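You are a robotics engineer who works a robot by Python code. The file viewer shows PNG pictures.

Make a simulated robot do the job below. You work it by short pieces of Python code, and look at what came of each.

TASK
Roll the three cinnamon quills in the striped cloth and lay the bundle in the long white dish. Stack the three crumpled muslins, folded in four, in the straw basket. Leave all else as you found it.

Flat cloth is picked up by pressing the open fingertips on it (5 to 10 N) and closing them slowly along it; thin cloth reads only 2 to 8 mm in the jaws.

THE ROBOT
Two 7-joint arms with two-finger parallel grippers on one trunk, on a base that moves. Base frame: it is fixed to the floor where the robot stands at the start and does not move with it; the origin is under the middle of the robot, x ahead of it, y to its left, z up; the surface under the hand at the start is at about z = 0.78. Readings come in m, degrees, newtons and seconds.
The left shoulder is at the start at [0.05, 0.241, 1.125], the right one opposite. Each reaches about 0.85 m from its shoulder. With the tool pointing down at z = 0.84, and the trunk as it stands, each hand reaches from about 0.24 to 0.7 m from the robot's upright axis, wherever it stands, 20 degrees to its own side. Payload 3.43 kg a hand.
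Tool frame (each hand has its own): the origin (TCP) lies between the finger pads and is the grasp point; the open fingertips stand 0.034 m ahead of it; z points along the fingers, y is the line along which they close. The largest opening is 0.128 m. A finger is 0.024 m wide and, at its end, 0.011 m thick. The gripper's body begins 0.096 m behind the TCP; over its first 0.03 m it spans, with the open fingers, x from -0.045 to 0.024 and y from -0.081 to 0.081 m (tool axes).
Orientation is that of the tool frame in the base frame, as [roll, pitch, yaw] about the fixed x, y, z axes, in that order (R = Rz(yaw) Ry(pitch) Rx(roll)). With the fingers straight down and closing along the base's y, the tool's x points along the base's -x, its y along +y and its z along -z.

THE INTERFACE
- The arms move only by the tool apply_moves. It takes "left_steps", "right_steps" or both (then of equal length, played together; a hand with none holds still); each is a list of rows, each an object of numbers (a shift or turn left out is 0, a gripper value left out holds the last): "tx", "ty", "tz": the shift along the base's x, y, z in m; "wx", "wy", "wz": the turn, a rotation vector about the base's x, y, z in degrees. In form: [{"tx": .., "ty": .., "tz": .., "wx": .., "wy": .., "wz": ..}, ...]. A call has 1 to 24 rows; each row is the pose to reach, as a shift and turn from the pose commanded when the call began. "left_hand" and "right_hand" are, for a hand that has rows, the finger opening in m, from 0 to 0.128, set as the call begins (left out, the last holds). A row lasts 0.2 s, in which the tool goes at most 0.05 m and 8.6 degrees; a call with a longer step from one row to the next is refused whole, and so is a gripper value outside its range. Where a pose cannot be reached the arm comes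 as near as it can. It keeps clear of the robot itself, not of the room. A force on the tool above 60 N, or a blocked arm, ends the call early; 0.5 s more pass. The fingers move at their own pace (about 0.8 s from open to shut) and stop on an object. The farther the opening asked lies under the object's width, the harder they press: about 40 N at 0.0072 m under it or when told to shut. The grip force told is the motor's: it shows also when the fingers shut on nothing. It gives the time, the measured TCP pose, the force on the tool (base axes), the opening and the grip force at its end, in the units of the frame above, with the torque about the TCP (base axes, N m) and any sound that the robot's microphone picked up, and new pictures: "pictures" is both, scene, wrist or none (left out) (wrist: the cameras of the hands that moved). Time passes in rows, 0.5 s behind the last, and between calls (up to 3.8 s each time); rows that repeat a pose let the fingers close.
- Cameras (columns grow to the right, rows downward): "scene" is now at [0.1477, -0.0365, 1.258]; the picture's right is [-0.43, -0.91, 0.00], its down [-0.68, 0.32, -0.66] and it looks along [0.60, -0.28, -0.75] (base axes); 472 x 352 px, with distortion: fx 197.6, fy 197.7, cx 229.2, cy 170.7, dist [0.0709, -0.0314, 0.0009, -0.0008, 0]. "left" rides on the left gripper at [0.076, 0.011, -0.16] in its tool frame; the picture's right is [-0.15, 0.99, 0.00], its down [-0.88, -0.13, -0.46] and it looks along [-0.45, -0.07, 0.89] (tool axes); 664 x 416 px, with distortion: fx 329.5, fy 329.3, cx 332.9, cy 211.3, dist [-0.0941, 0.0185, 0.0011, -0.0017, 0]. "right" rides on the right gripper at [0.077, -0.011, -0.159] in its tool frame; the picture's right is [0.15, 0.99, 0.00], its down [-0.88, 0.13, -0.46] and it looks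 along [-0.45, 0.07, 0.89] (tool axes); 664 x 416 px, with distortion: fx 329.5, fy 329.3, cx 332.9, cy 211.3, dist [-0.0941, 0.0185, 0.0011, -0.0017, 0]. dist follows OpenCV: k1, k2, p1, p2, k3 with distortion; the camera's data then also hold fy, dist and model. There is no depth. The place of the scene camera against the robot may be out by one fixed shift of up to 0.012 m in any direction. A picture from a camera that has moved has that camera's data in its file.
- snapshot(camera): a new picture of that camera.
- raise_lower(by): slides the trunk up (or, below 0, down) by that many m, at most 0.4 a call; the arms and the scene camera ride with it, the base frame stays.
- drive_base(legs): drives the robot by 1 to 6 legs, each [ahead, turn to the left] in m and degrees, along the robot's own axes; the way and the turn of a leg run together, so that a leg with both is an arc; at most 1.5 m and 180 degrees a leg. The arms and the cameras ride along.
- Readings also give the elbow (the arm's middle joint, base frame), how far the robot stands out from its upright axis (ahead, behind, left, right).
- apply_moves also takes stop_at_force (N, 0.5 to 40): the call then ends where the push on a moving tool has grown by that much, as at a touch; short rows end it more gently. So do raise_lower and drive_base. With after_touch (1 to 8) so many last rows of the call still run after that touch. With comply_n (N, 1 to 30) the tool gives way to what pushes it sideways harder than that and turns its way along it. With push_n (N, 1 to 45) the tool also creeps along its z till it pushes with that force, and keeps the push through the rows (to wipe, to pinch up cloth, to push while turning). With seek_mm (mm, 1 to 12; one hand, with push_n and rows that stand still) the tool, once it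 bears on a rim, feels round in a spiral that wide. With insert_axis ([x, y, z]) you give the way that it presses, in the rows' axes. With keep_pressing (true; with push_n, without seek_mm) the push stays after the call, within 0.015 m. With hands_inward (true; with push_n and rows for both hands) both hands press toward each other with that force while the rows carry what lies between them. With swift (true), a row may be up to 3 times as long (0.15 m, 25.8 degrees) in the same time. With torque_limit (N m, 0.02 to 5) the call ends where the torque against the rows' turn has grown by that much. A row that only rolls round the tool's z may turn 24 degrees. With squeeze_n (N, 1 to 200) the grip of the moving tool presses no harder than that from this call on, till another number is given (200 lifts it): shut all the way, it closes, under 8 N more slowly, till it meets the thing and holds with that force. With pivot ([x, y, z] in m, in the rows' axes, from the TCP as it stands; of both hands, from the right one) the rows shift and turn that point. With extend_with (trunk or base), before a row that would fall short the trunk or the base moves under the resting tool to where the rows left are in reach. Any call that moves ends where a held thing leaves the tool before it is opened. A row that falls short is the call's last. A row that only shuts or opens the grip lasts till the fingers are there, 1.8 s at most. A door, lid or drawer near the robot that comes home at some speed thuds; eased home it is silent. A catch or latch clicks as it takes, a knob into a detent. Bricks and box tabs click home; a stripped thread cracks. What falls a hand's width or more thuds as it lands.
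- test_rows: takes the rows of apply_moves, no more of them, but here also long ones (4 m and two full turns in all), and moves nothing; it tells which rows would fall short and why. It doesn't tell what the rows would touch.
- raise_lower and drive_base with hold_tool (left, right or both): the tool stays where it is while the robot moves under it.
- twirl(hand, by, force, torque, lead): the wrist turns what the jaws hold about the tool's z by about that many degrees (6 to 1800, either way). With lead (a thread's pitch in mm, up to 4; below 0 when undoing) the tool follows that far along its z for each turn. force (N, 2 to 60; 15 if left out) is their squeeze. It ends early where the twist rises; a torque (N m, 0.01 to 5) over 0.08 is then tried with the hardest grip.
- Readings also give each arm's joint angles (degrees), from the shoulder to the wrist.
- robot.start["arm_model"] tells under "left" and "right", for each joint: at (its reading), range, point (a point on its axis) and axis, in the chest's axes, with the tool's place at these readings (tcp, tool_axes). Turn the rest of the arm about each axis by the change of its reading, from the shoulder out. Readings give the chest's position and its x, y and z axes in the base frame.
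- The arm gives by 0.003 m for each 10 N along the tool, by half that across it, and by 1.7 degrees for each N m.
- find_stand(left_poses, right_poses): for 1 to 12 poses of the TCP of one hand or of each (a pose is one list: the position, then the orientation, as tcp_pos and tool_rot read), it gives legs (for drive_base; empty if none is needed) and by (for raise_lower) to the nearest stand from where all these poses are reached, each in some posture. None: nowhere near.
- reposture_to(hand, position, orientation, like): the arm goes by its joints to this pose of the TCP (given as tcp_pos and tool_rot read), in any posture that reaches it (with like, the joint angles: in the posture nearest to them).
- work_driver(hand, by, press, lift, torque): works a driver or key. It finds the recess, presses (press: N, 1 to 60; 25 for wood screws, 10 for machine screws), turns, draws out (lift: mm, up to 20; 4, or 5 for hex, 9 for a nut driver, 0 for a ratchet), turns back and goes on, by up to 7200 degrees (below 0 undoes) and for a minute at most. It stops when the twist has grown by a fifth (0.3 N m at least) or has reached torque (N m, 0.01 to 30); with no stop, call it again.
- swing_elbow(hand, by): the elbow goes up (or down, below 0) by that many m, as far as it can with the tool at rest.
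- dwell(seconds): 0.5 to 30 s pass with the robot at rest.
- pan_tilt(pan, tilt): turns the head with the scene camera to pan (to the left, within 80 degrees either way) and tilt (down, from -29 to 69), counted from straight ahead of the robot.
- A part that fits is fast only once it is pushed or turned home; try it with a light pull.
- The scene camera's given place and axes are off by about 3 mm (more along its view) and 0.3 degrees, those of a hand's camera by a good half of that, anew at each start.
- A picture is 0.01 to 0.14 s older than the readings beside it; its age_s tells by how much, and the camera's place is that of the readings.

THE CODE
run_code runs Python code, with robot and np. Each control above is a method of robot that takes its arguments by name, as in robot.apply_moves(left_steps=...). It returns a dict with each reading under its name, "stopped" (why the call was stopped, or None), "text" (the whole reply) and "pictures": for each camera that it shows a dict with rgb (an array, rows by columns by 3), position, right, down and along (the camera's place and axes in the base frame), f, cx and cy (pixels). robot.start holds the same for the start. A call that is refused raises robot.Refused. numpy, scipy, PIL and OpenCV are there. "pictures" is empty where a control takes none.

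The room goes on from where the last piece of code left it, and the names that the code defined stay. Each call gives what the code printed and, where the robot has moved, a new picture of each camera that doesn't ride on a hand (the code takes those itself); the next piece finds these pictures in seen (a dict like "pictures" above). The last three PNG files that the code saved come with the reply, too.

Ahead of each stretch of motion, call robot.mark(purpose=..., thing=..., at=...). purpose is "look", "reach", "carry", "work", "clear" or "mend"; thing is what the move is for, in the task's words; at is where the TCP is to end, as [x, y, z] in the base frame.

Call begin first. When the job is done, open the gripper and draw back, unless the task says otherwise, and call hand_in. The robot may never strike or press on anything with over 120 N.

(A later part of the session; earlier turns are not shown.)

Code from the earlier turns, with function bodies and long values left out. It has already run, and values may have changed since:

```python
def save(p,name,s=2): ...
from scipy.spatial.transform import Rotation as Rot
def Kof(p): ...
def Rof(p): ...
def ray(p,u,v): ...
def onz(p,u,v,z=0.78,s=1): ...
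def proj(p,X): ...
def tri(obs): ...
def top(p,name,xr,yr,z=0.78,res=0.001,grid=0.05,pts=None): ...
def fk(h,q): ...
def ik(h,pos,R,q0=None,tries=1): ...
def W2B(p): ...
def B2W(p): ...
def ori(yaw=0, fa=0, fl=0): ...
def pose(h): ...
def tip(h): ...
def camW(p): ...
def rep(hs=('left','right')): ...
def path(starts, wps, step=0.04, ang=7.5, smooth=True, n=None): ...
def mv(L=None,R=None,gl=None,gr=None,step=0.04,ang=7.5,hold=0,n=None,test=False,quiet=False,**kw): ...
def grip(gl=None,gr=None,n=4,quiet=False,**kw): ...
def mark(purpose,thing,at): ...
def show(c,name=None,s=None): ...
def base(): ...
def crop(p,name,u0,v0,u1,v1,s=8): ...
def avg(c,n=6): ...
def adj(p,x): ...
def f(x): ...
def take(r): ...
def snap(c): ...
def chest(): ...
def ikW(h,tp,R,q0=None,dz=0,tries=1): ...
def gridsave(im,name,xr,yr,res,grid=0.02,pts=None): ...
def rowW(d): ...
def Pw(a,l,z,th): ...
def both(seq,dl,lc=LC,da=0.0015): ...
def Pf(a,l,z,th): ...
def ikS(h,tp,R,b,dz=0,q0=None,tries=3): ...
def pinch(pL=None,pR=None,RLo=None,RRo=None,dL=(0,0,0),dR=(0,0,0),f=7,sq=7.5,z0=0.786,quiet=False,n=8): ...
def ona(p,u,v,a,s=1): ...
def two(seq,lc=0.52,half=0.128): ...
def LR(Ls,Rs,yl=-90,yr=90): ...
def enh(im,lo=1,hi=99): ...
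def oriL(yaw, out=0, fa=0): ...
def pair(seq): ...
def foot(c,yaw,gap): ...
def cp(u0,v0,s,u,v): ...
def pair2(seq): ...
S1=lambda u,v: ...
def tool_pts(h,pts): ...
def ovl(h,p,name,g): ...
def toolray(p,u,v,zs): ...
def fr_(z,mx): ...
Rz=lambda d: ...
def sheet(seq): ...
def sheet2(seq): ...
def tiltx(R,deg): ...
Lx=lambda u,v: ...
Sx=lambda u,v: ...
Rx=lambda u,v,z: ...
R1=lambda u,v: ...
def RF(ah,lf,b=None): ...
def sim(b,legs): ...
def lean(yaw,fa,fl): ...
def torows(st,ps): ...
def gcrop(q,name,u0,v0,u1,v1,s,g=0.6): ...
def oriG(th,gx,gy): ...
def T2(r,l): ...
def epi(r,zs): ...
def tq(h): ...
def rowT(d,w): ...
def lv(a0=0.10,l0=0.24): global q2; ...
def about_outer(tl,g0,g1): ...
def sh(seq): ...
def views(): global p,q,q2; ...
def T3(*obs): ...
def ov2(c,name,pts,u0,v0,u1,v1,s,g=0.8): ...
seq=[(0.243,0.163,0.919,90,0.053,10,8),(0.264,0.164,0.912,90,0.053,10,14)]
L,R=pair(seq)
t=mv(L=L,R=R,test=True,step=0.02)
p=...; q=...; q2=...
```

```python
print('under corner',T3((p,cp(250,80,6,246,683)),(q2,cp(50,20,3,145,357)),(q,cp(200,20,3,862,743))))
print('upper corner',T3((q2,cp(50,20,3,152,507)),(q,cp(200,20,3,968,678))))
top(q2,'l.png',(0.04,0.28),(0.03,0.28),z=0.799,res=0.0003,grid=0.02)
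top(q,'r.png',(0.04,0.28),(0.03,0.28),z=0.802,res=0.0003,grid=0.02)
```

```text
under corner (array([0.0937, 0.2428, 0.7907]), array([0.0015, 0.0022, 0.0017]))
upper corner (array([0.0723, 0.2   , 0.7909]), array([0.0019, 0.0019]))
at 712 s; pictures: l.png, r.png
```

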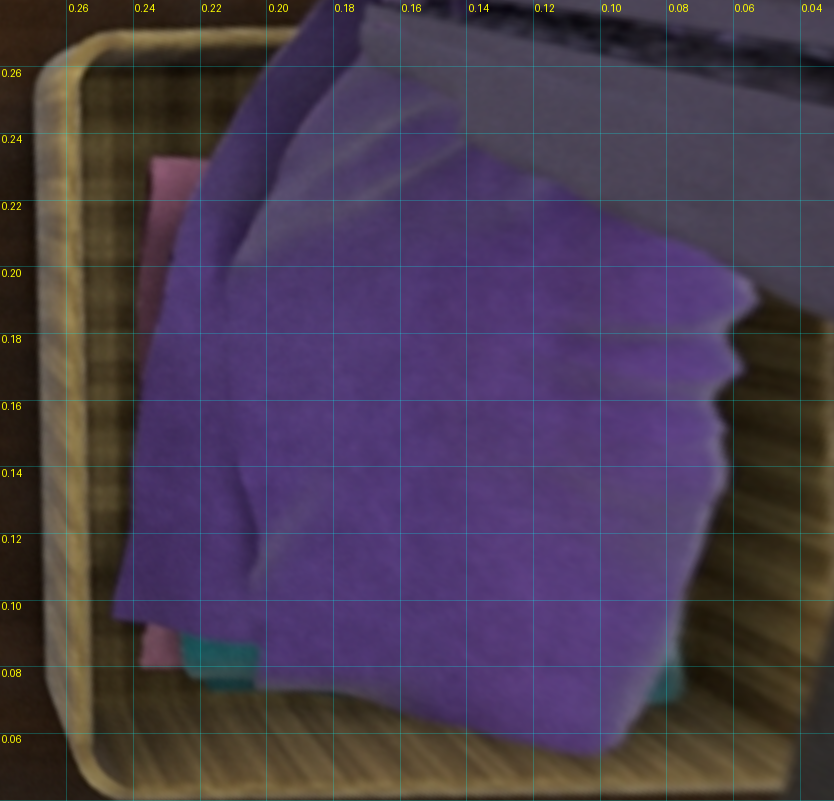

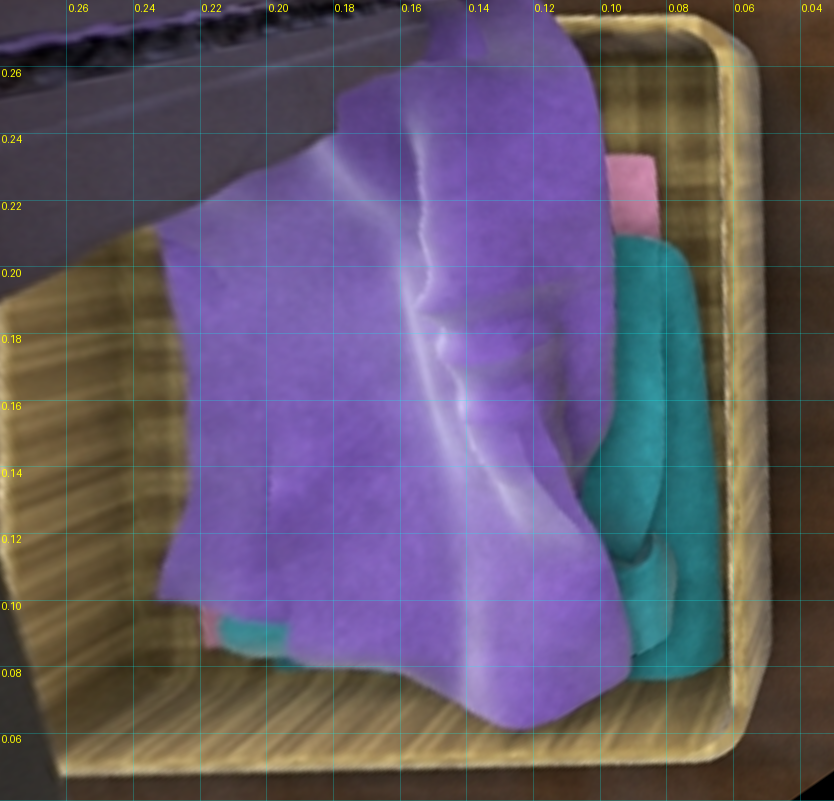

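```python
gcrop(q,'r.png',320,100,600,280,5,0.7)
gcrop(q2,'l.png',60,110,340,300,5,0.6)
gcrop(p,'s.png',280,90,385,210,9,0.7)
```

```text
at 712 s; pictures: r.png, l.png, s.png
```

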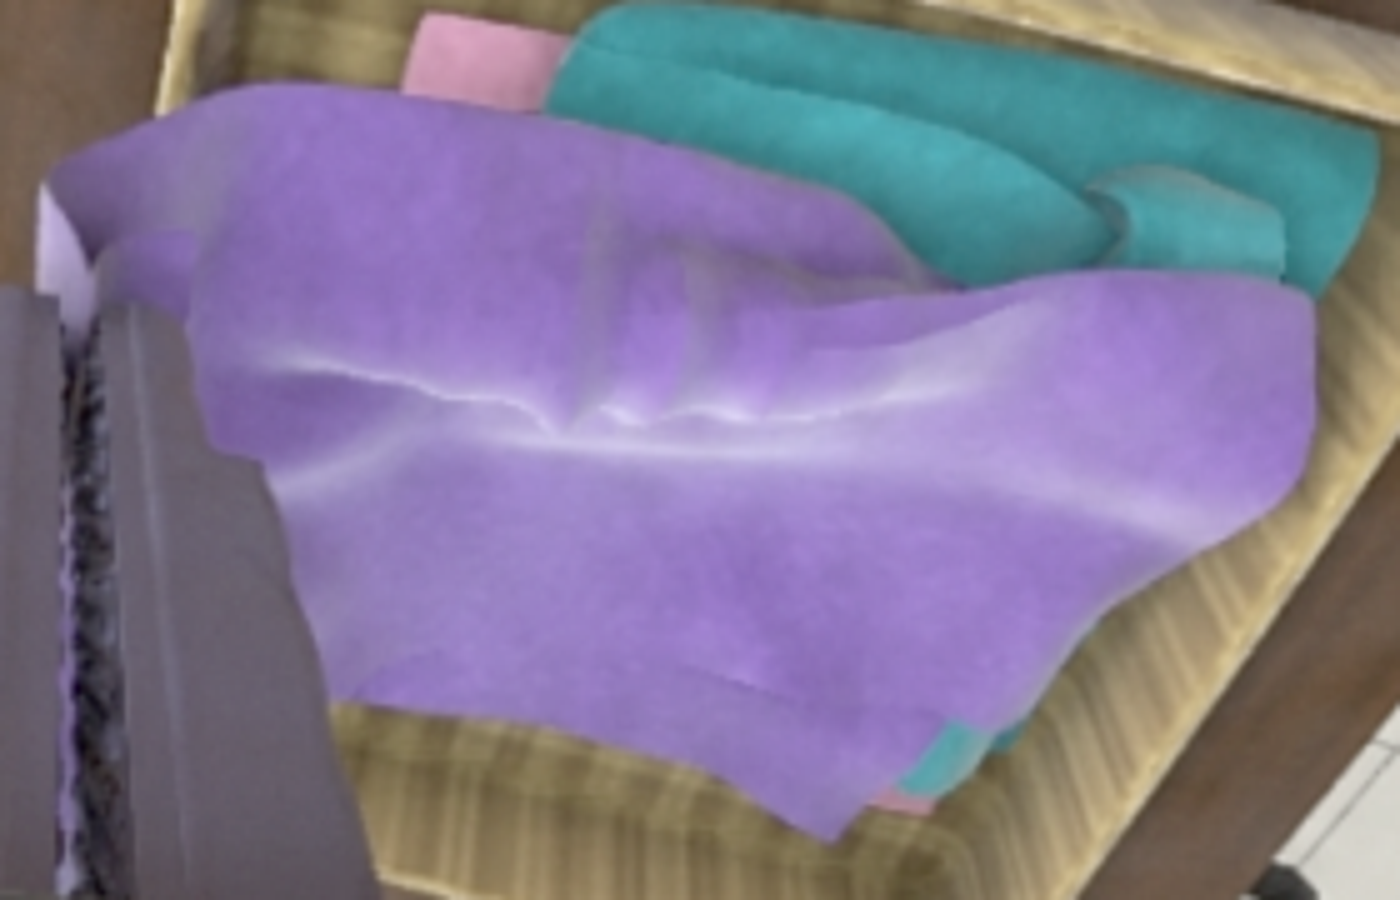

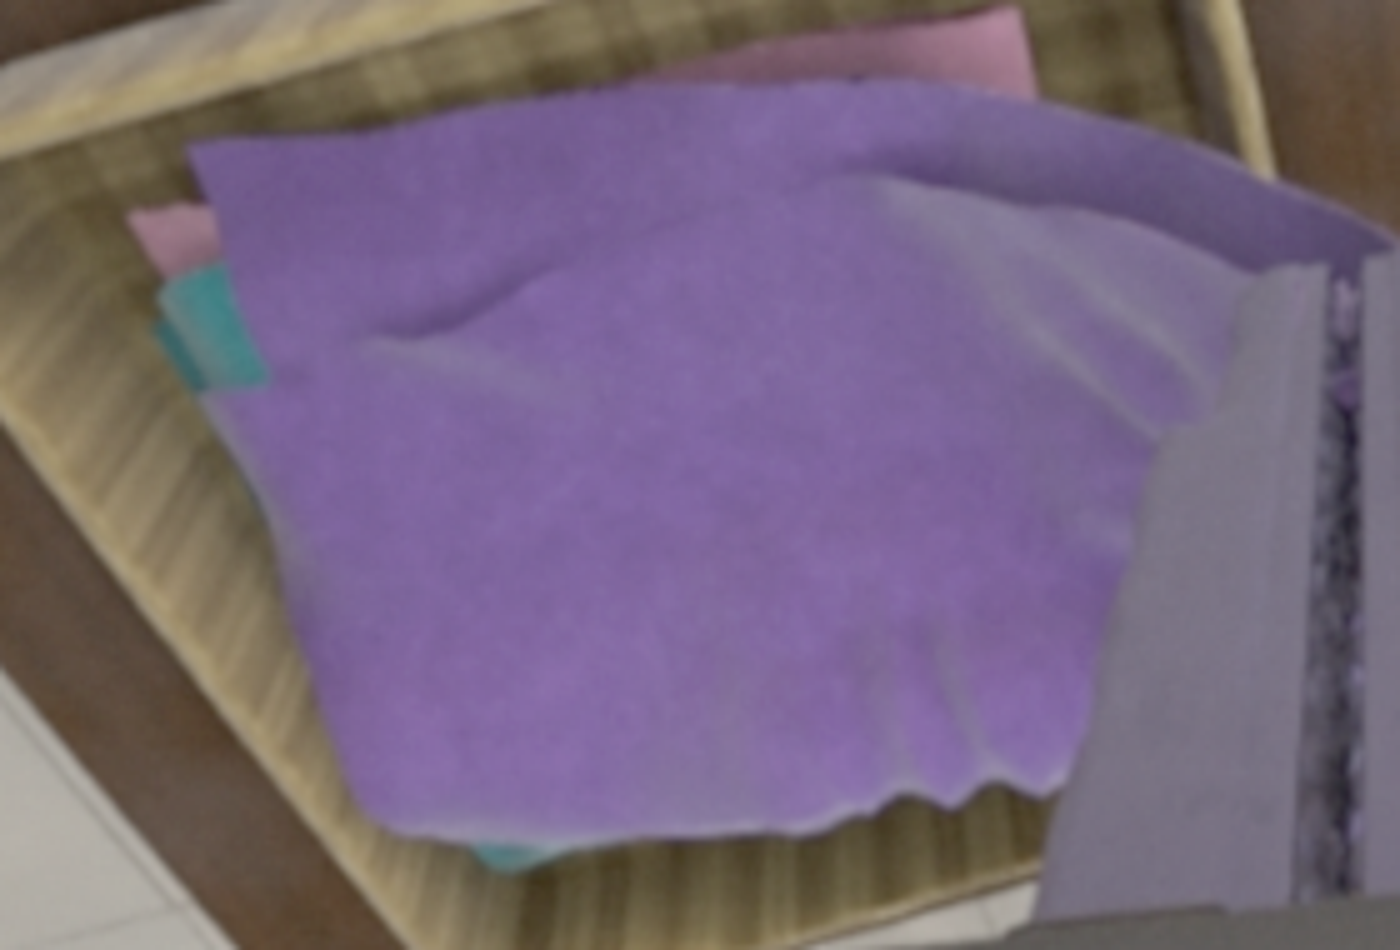

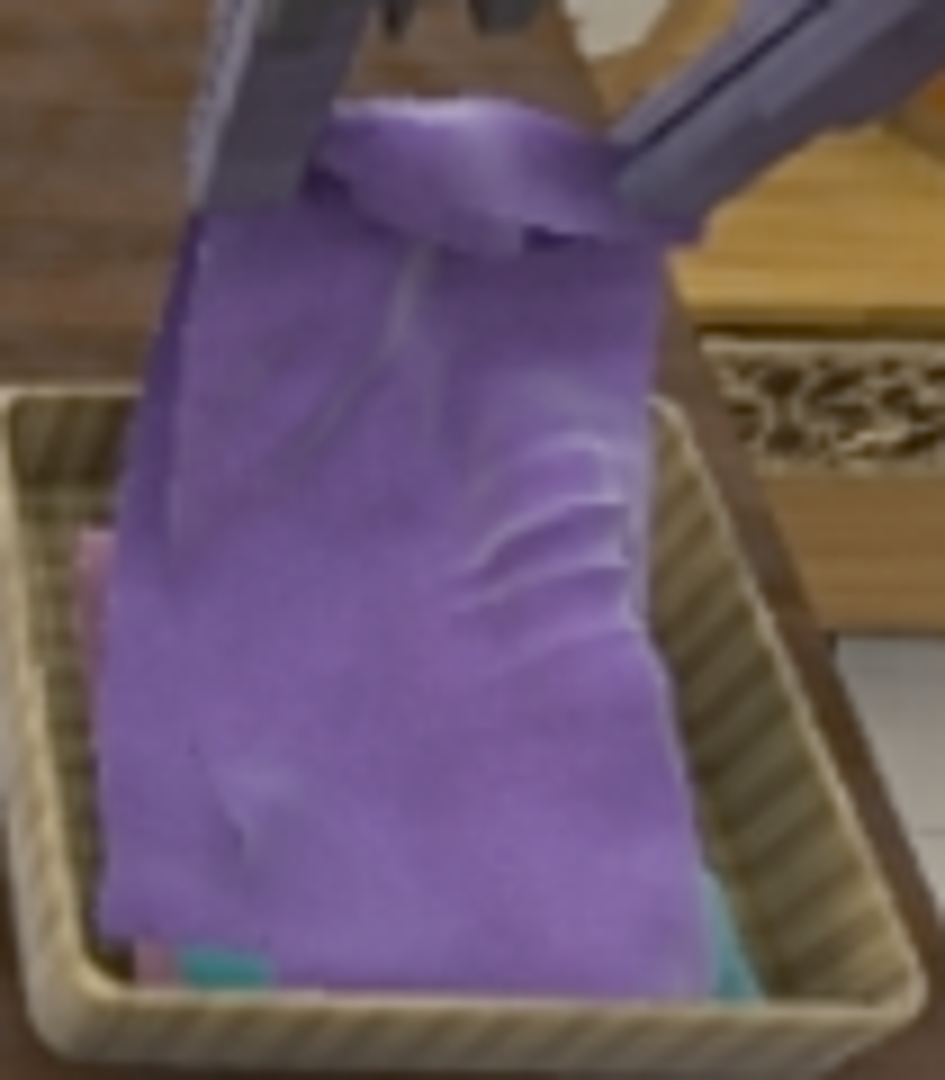

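```python
for l_,r_,s_ in [((800,835),(720,410),(635,625)),((950,805),(610,408),(620,565)),((1040,795),(510,400),(615,502)),((400,832),(1290,500),(690,990))]:
    print(T3((q2,cp(60,110,5,*l_)),(q,cp(320,100,5,*r_))),T3((q2,cp(60,110,5,*l_)),(q,cp(320,100,5,*r_)),(p,cp(280,90,9,*s_))))
print('B',T3((q2,cp(60,110,5,200,395)),(q,cp(320,100,5,990,735))))
print('teal corner',T3((q2,cp(60,110,5,160,290)),(q,cp(320,100,5,930,792))))
print('pink corner',T3((q2,cp(60,110,5,127,213)),(q,cp(320,100,5,928,812))))
print('A',T3((q2,cp(60,110,5,188,148)),(q,cp(320,100,5,832,843))))
print(q['position'],q2['position'])
```

```text
(array([0.1647, 0.1164, 0.8566]), array([0.0099, 0.0099])) (array([0.1628, 0.1146, 0.8549]), array([0.0087, 0.0114, 0.0036]))
(array([0.187 , 0.1169, 0.8618]), array([0.0041, 0.0041])) (array([0.1838, 0.1144, 0.8577]), array([0.0022, 0.0077, 0.006 ]))
(array([0.2027, 0.1173, 0.8666]), array([0.0033, 0.0033])) (array([0.2   , 0.1146, 0.8634]), array([0.0012, 0.0067, 0.0058]))
(array([0.0747, 0.1169, 0.8266]), array([0.0004, 0.0004])) (array([0.072 , 0.1143, 0.8253]), array([0.0014, 0.0039, 0.005 ]))
B (array([0.0753, 0.2017, 0.7935]), array([0.0038, 0.0038]))
teal corner (array([0.0784, 0.2218, 0.7915]), array([0.0039, 0.0039]))
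pink corner (array([0.0737, 0.2335, 0.7824]), array([0.002, 0.002]))
A (array([0.0926, 0.2437, 0.7898]), array([0.0019, 0.0019]))
[0.23234171 0.00183804 1.0855    ] [0.23196423 0.32558914 1.0876    ]
at 712 s; pictures: none, as the robot has not moved
```

```python
for fa in (10,20,30):
    seq=[(0.235,0.164,0.97,90,0.053,10,10),(0.21,0.164,1.04,90,0.053,10,10),(0.25,0.164,1.085,90,0.053,10,fa*0.7),(0.32,0.164,1.085,90,0.053,10,fa),(0.318,0.164,1.05,90,0.053,10,fa)]
    L,R=pair(seq);print(fa);t=mv(L=L,R=R,test=True,step=0.025)
seq+= [(0.245,0.164,1.012,90,0.053,10,15),(0.185,0.164,0.972,90,0.053,10,5),(0.135,0.164,0.94,90,0.053,10,0),(0.085,0.164,0.919,90,0.053,10,-8),(0.05,0.164,0.91,90,0.053,10,-14),(0.075,0.164,0.92,90,0.053,10,-8),(0.16,0.164,0.83,90,0.053,10,-10)]
L,R=pair(seq);t=mv(L=L,R=R,test=True,step=0.04)
```

```text
10
14 rows left hand would fall short: row 8, 9, 10, 11, 12, 13, 14 (row 8: the arm would meet the robot's body; short by 0.022 m and 1.0 degrees; no clear posture reaches the last pose from here; it does with the base 0.1 m ahead and 0.0 to the left; it does with the tool turned by [-29.0, 7.0, 5.0] degrees about the base axes; with extend_with the robot looks for a place from which the rows are in reach)
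20
14 rows left hand would fall short: row 8, 9, 10, 11, 12, 13, 14 (row 8: the arm would meet the robot's body; short by 0.01 m and 1.0 degrees; no clear posture reaches the last pose from here; it does with the base 0.1 m ahead and 0.0 to the left; it does with the tool turned by [-14.0, 4.0, 2.0] degrees about the base axes; with extend_with the robot looks for a place from which the rows are in reach)
30
14 rows left hand would fall short: row 11, 12 (row 11: the arm would meet the robot's body; short by 0.015 m and 2.0 degrees; another posture of the arm reaches the last pose; with extend_with the robot looks for a place from which the rows are in reach)
21 rows left hand would fall short: row 7 (row 7: the arm would meet the robot's body; short by 0.018 m and 2.0 degrees; another posture of the arm reaches the last pose; with extend_with the robot looks for a place from which the rows are in reach)
at 712 s; pictures: scene
```

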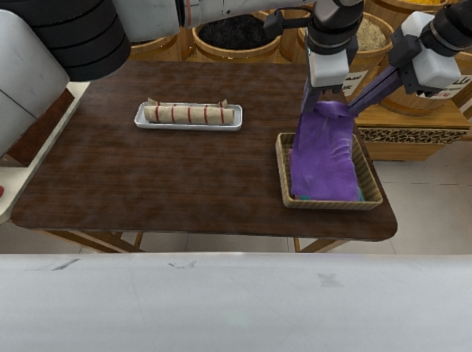

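```python
for fa in (35,40):
    seq=[(0.235,0.164,0.97,90,0.053,10,15),(0.215,0.164,1.04,90,0.053,10,20),(0.25,0.164,1.08,90,0.053,10,fa*0.8),(0.32,0.164,1.08,90,0.053,10,fa),(0.318,0.164,1.05,90,0.053,10,fa-5)]
    L,R=pair(seq);print(fa);t=mv(L=L,R=R,test=True,step=0.025)
def pairl(seq):
    # (a,l,z,psi,half,out,fa,fl)
    L,R=pair([s[:7] for s in seq])
    f=lambda s:Rot.from_rotvec(np.radians([s[7],0,0])).as_matrix()
    return [(p_,f(s)@r) for (p_,r),s in zip(L,seq)],[(p_,f(s)@r) for (p_,r),s in zip(R,seq)]
for fl in (-10,-20):
    seq=[(0.235,0.164,0.97,90,0.053,10,10,0),(0.19,0.17,1.04,90,0.053,10,5,0),(0.15,0.22,1.09,105,0.053,10,0,0),(0.15,0.33,1.09,150,0.053,10,0,0),(0.155,0.33,1.085,180,0.053,10,0,0),(0.155,0.32,1.05,180,0.053,9,0,0),(0.155,0.185,0.972,180,0.053,9,0,fl/2),(0.155,0.06,0.912,180,0.053,9,0,fl),(0.155,0.16,0.83,180,0.053,9,0,fl)]
    L,R=pairl(seq);print(fl);t=mv(L=L,R=R,test=True,step=0.04)
```

```text
35
13 rows every row is in reach
40
13 rows every row is in reach
-10
29 rows left hand would fall short: row 11, 12, 13, 14, 15 (row 11: the arm would meet the robot's body; short by 0.008 m and 0.0 degrees; no clear posture reaches the last pose from here; it does with the tool turned by [3.0, 15.0, -2.0] degrees about the base axes; with extend_with the robot looks for a place from which the rows are in reach)
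-20
29 rows left hand would fall short: row 12, 13, 14 (row 12: the arm would meet the robot's body; short by 0.046 m and 4.0 degrees; another posture of the arm reaches the last pose; with extend_with the robot looks for a place from which the rows are in reach)
at 712 s; pictures: scene
```

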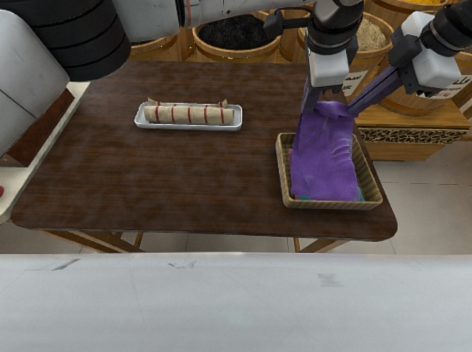

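```python
fa=35
seq=[(0.235,0.164,0.97,90,0.053,10,15),(0.205,0.164,1.04,90,0.053,10,20),(0.24,0.164,1.082,90,0.053,10,28),(0.32,0.164,1.082,90,0.053,10,fa)]
L,R=pair(seq);t=mv(L=L,R=R,test=True,step=0.025)
if 'every row' in t['text']:
    mark('mend','purple muslin: re-lay its first half, which stood up in a ridge',[0.32,0.217,1.082])
    mv(L=L,R=R,step=0.022,ang=5)
    p=avg('scene',4);q2=avg('left',3);q=avg('right',3)
    gcrop(p,'s.png',240,20,420,220,5,0.8);gcrop(q2,'l.png',0,0,664,416,2,0.7);gcrop(q,'r.png',0,0,664,416,2,0.8)
```

```text
13 rows every row is in reach
t 714.9 stopped: None
left tcp [0.3013 0.2228 1.1093] tip [0.3204 0.2169 1.0818] z [ 0.56 -0.17 -0.81] y [ 0.82 -0.01  0.57] F [ 0.8  1.5 -1.1] gap 0.0029 gf 17.5 q [113.6, -14.6, -88.9, 55.8, 82.8, -76.7, -21.9]
right tcp [0.3005 0.1042 1.1097] tip [0.3198 0.1103 1.0824] z [ 0.57  0.18 -0.8 ] y [-0.82  0.   -0.58] F [-0.9 -0.5 -2.3] gap 0.0033 gf 21.5 q [117.1, 62.4, -93.2, 101.4, 91.3, -74.7, -50.1]
  > left joints allow a turn about the tool's z of: [150.0, -190.0]
  > right joints allow a turn about the tool's z of: [220.0, -120.0]
at 717 s; pictures: scene, s.png, l.png, r.png
```

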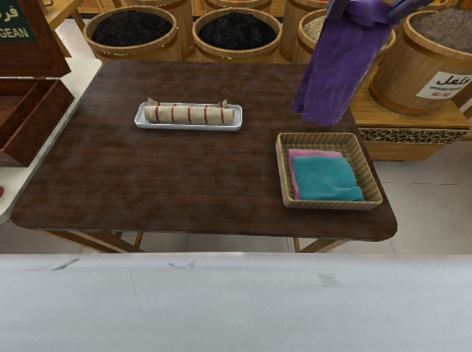

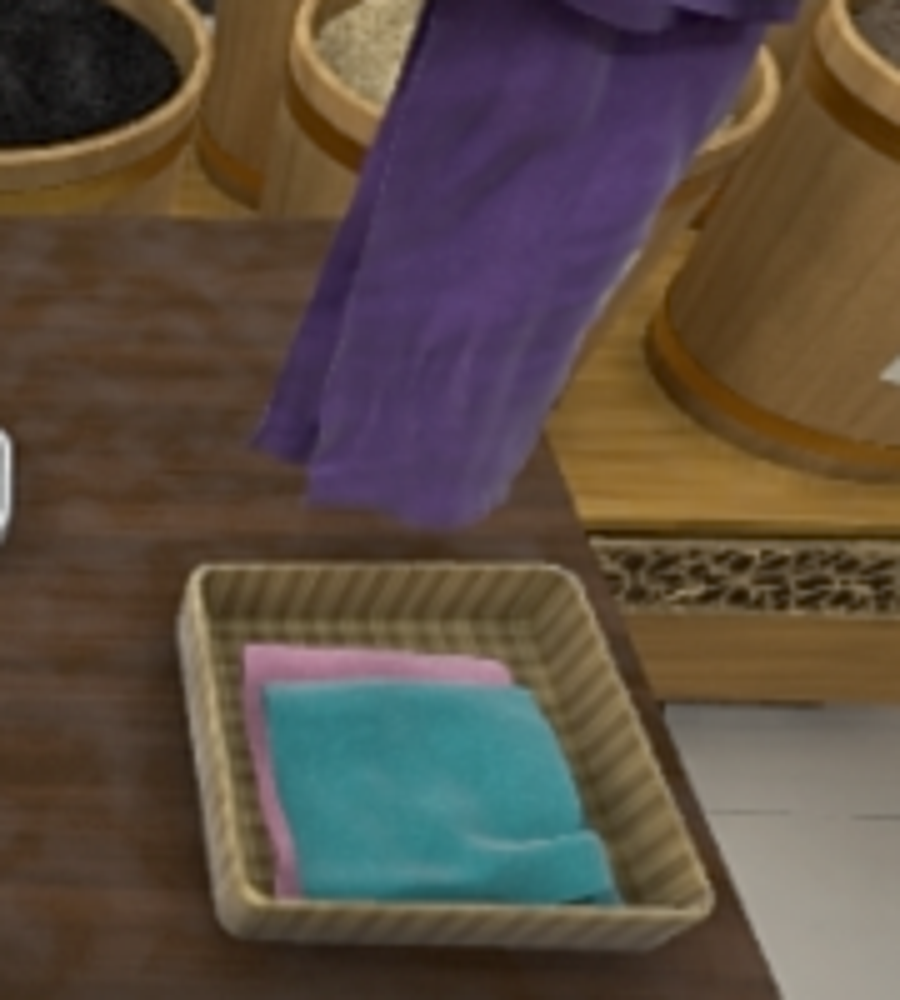

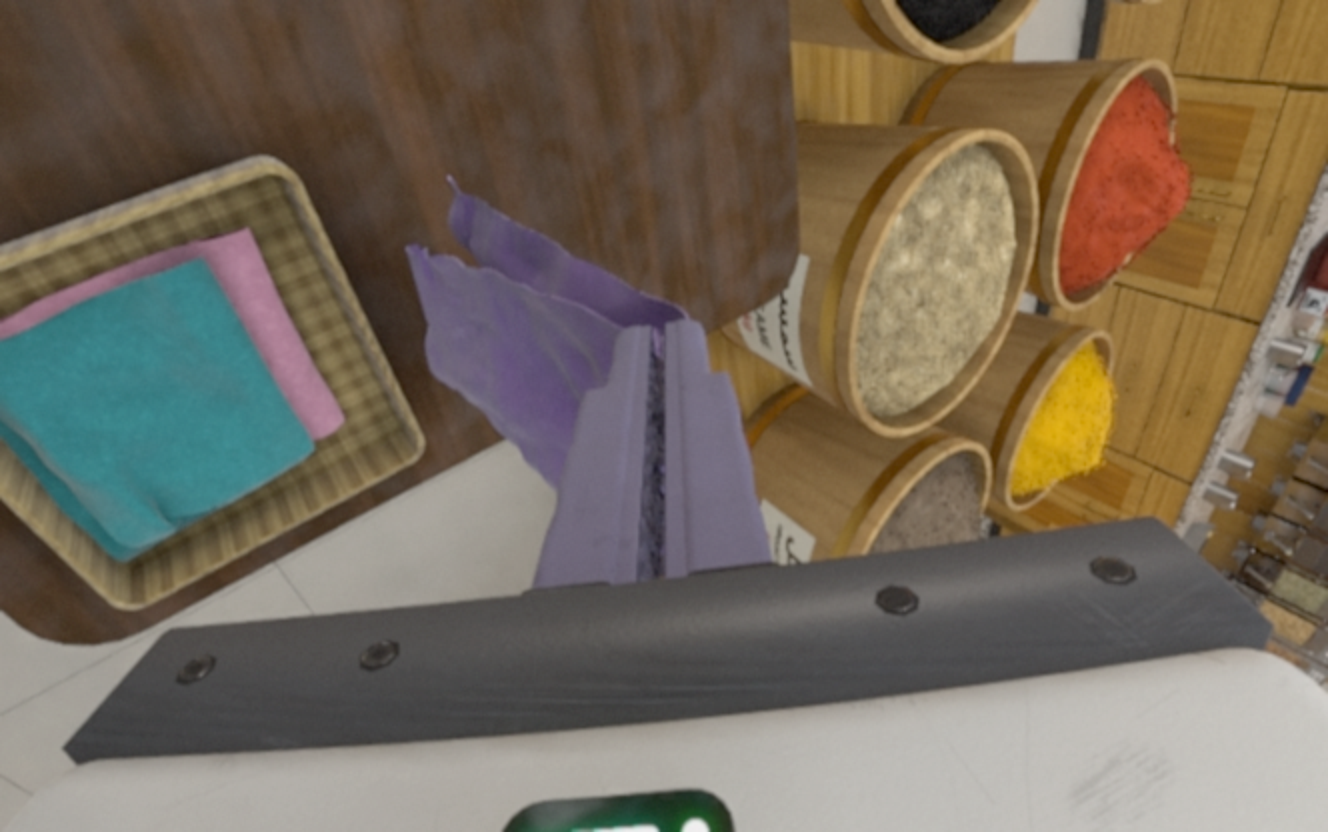

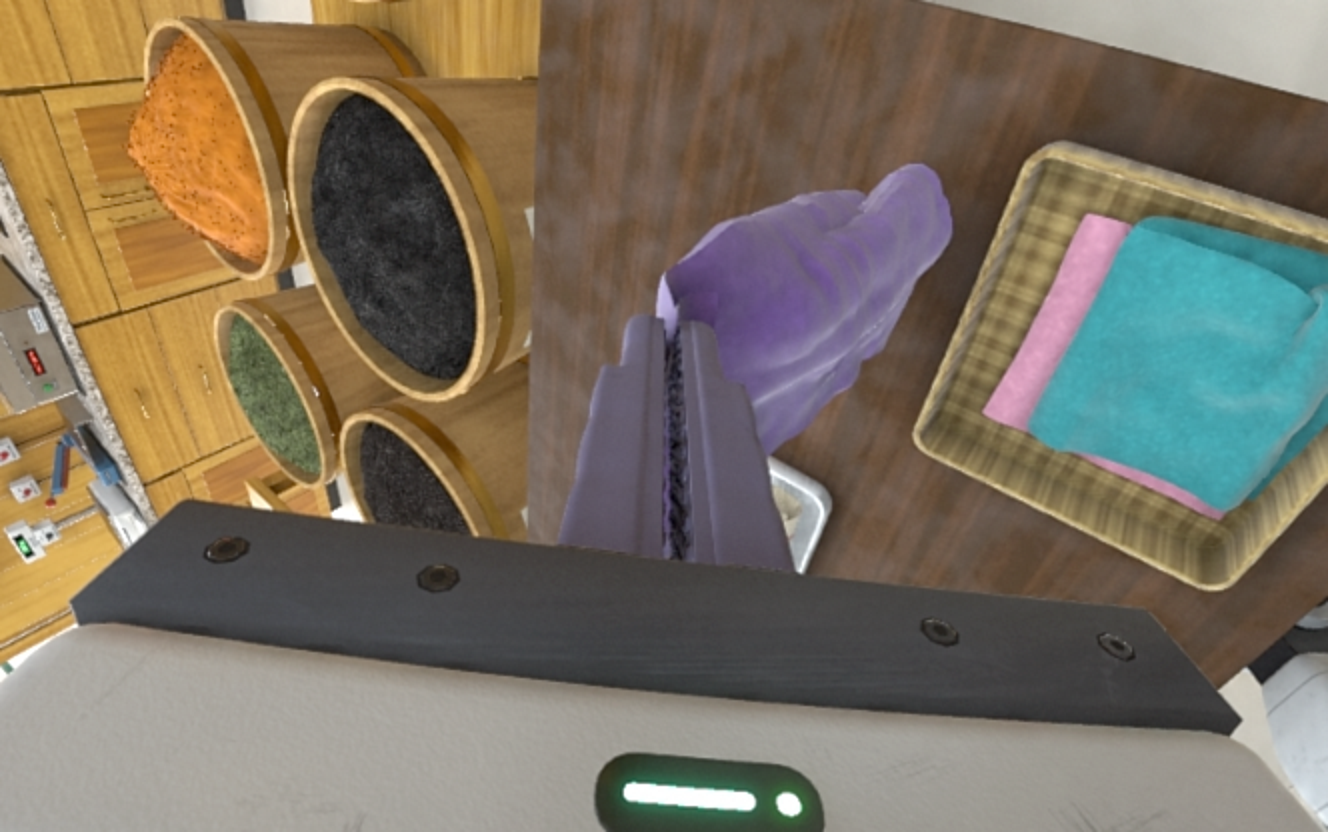

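```python
seq=[(0.32,0.164,1.048,90,0.053,10,30),(0.241,0.164,1.010,90,0.053,10,15),(0.181,0.164,0.972,90,0.053,10,5),(0.131,0.164,0.94,90,0.053,10,-2),(0.108,0.164,0.928,90,0.053,10,-6)]
L,R=pair(seq);t=mv(L=L,R=R,test=True,step=0.02)
if 'every row' in t['text']:
    mark('work','purple muslin: lay the first half in the basket',[0.108,0.217,0.928])
    mv(L=L,R=R,step=0.018,ang=5)
    p=avg('scene',4);q2=avg('left',3);q=avg('right',3)
    gcrop(p,'s.png',250,80,430,240,6,0.8);gcrop(q2,'l.png',200,0,664,300,3,0.7);gcrop(q,'r.png',0,0,464,300,3,0.8)
```

```text
15 rows every row is in reach
t 720.8 stopped: None
left tcp [0.1111 0.2223 0.9618] tip [0.1076 0.2162 0.9285] z [-0.1  -0.18 -0.98] y [ 0.99  0.   -0.11] F [-0.7  2.3  0. ] gap 0.0029 gf 17.6 q [97.2, -10.3, -86.4, 74.0, 103.5, -84.7, -6.6]
right tcp [0.1114 0.1057 0.9609] tip [0.1079 0.1115 0.9276] z [-0.1   0.17 -0.98] y [-0.99 -0.    0.1 ] F [ 0.3 -0.1 -0.1] gap 0.0033 gf 22.0 q [110.8, 70.8, -102.1, 116.3, 110.5, -90.6, -42.1]
  > left joints allow a turn about the tool's z of: [160.0, -190.0]
  > right joints allow a turn about the tool's z of: [210.0, -130.0]
at 721 s; pictures: scene, s.png, l.png, r.png
```

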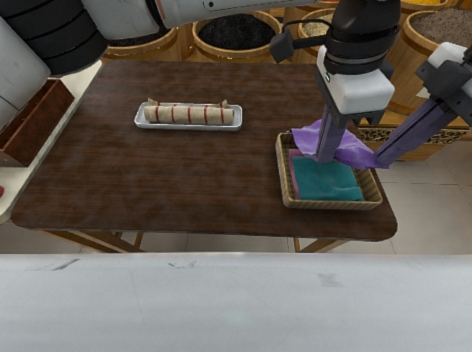

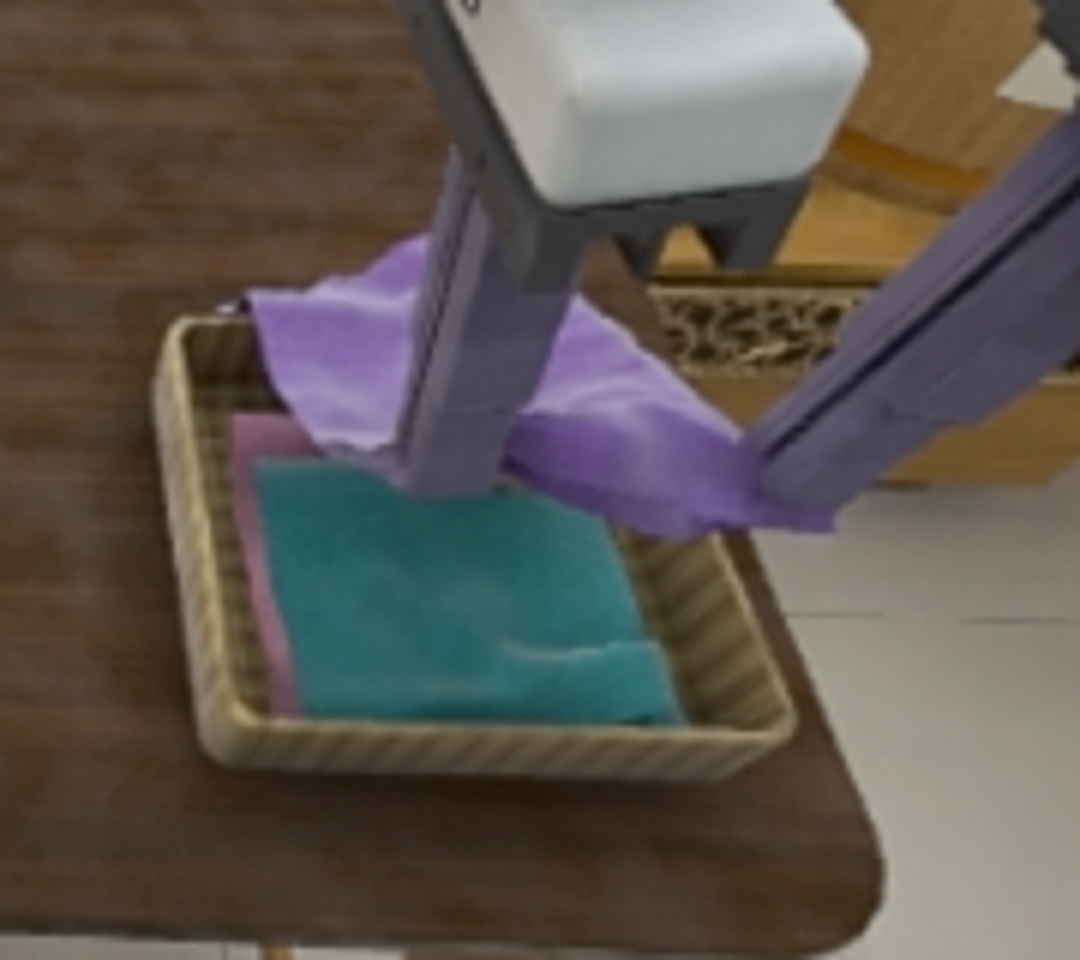

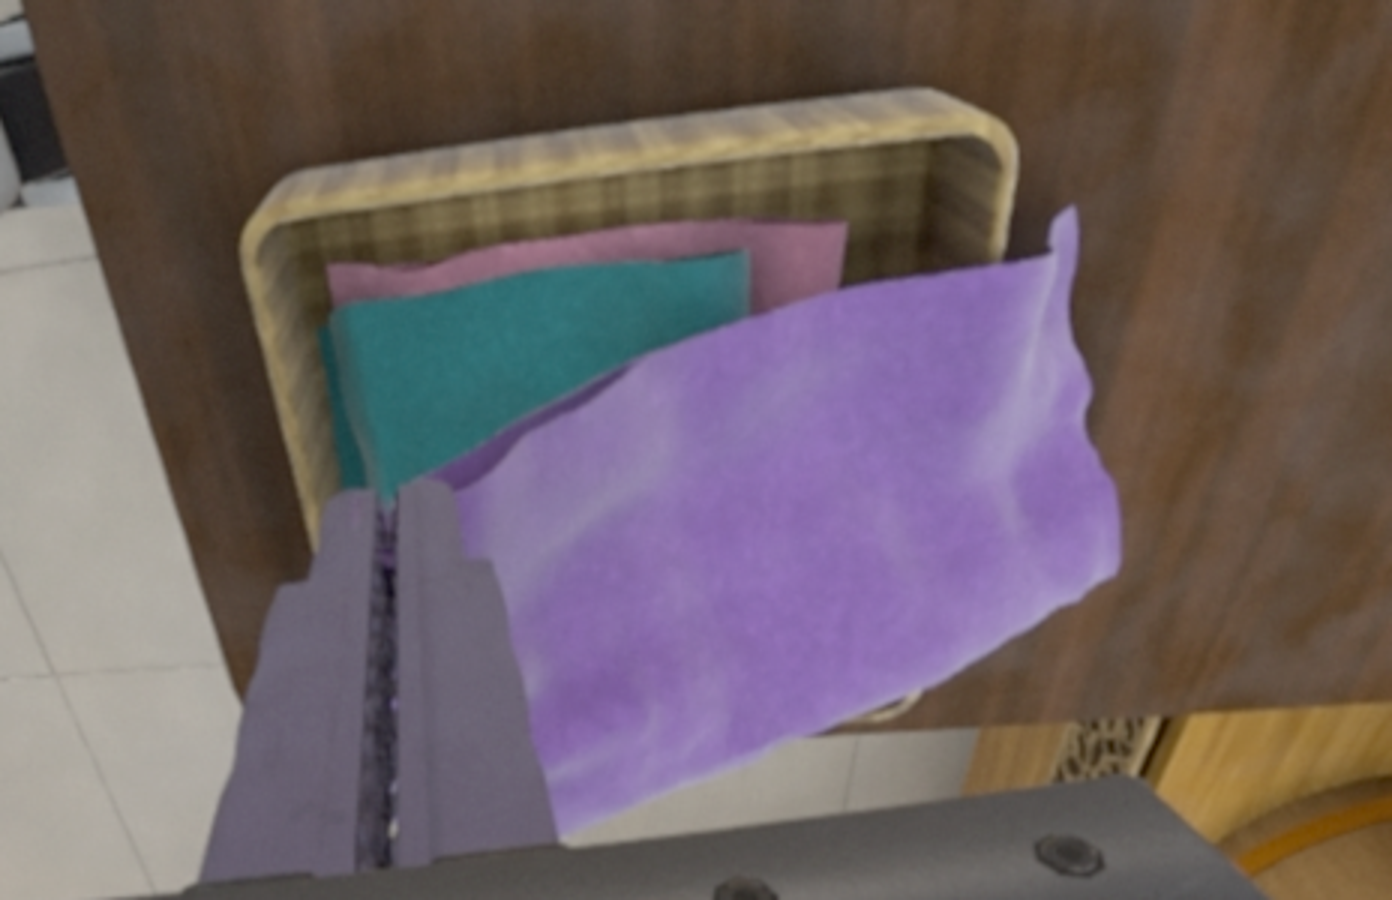

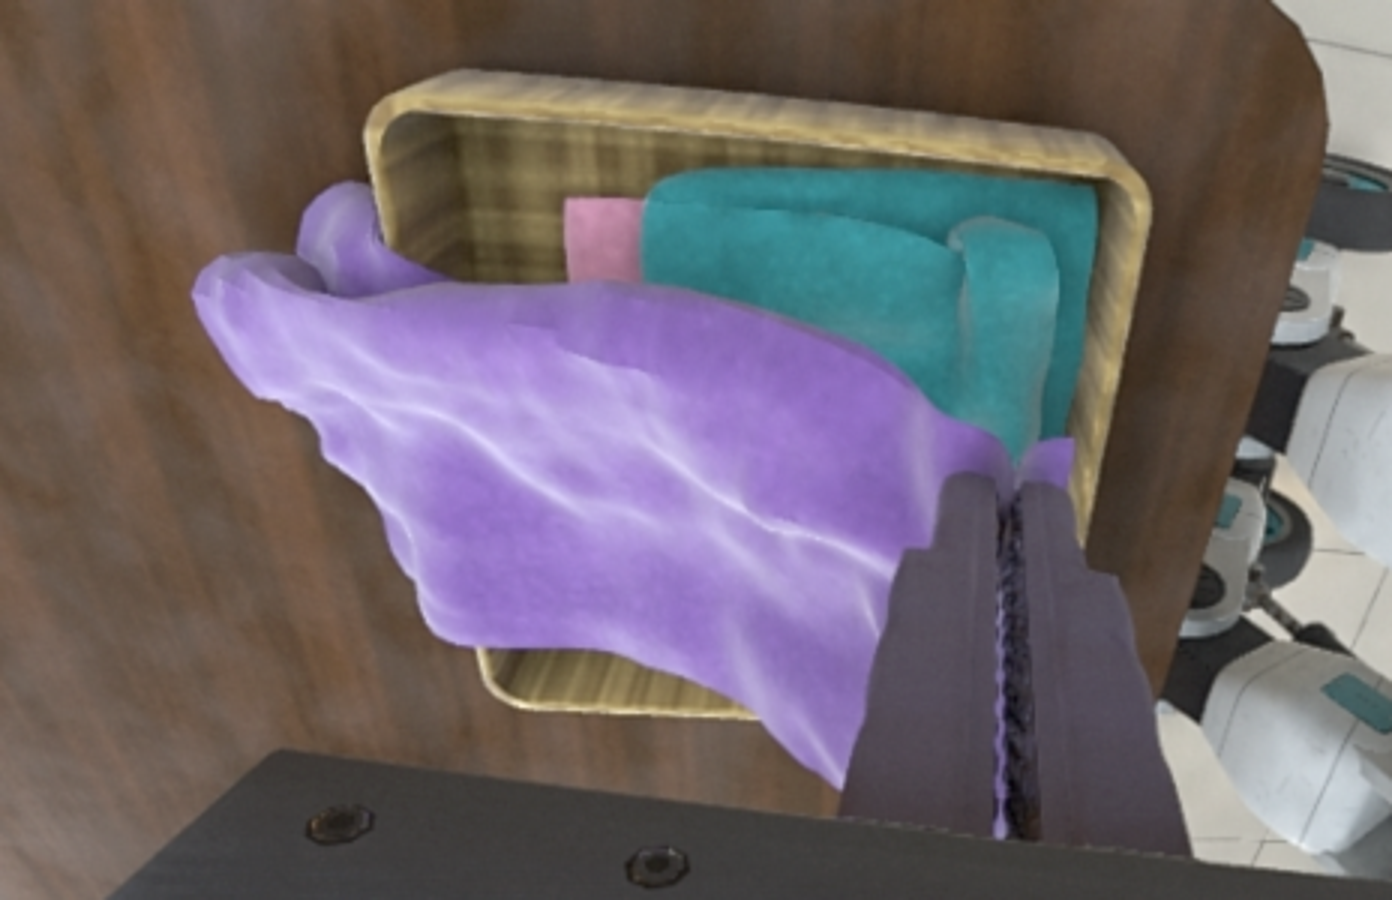

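```python
seq=[(0.083,0.163,0.919,90,0.053,10,-9),(0.055,0.162,0.912,90,0.053,10,-12)]
L,R=pair(seq);t=mv(L=L,R=R,test=True,step=0.02)
if 'every row' in t['text']:
    mv(L=L,R=R,step=0.01,ang=4)
    p=avg('scene',4);q2=avg('left',3);q=avg('right',3)
    gcrop(p,'s.png',250,80,430,240,6,0.8);gcrop(q2,'l.png',300,40,600,300,4,0.7);gcrop(q,'r.png',60,20,400,280,4,0.8)
```

```text
4 rows every row is in reach
t 723.0 stopped: None
left tcp [0.0614 0.2212 0.9451] tip [0.0546 0.2153 0.9123] z [-0.2  -0.17 -0.96] y [ 0.98 -0.   -0.2 ] F [0.9 1.2 0.2] gap 0.0029 gf 17.4 q [93.8, -10.0, -86.1, 80.3, 105.0, -84.1, -0.8]
right tcp [0.062  0.1033 0.9455] tip [0.0551 0.109  0.9127] z [-0.2   0.17 -0.96] y [-0.98 -0.    0.21] F [ 1.4  0.7 -0.5] gap 0.0033 gf 21.7 q [108.8, 75.1, -102.2, 122.5, 112.5, -92.7, -39.3]
  > left joints allow a turn about the tool's z of: [170.0, -180.0]
  > right joints allow a turn about the tool's z of: [210.0, -130.0]
at 723 s; pictures: scene, s.png, l.png, r.png
```

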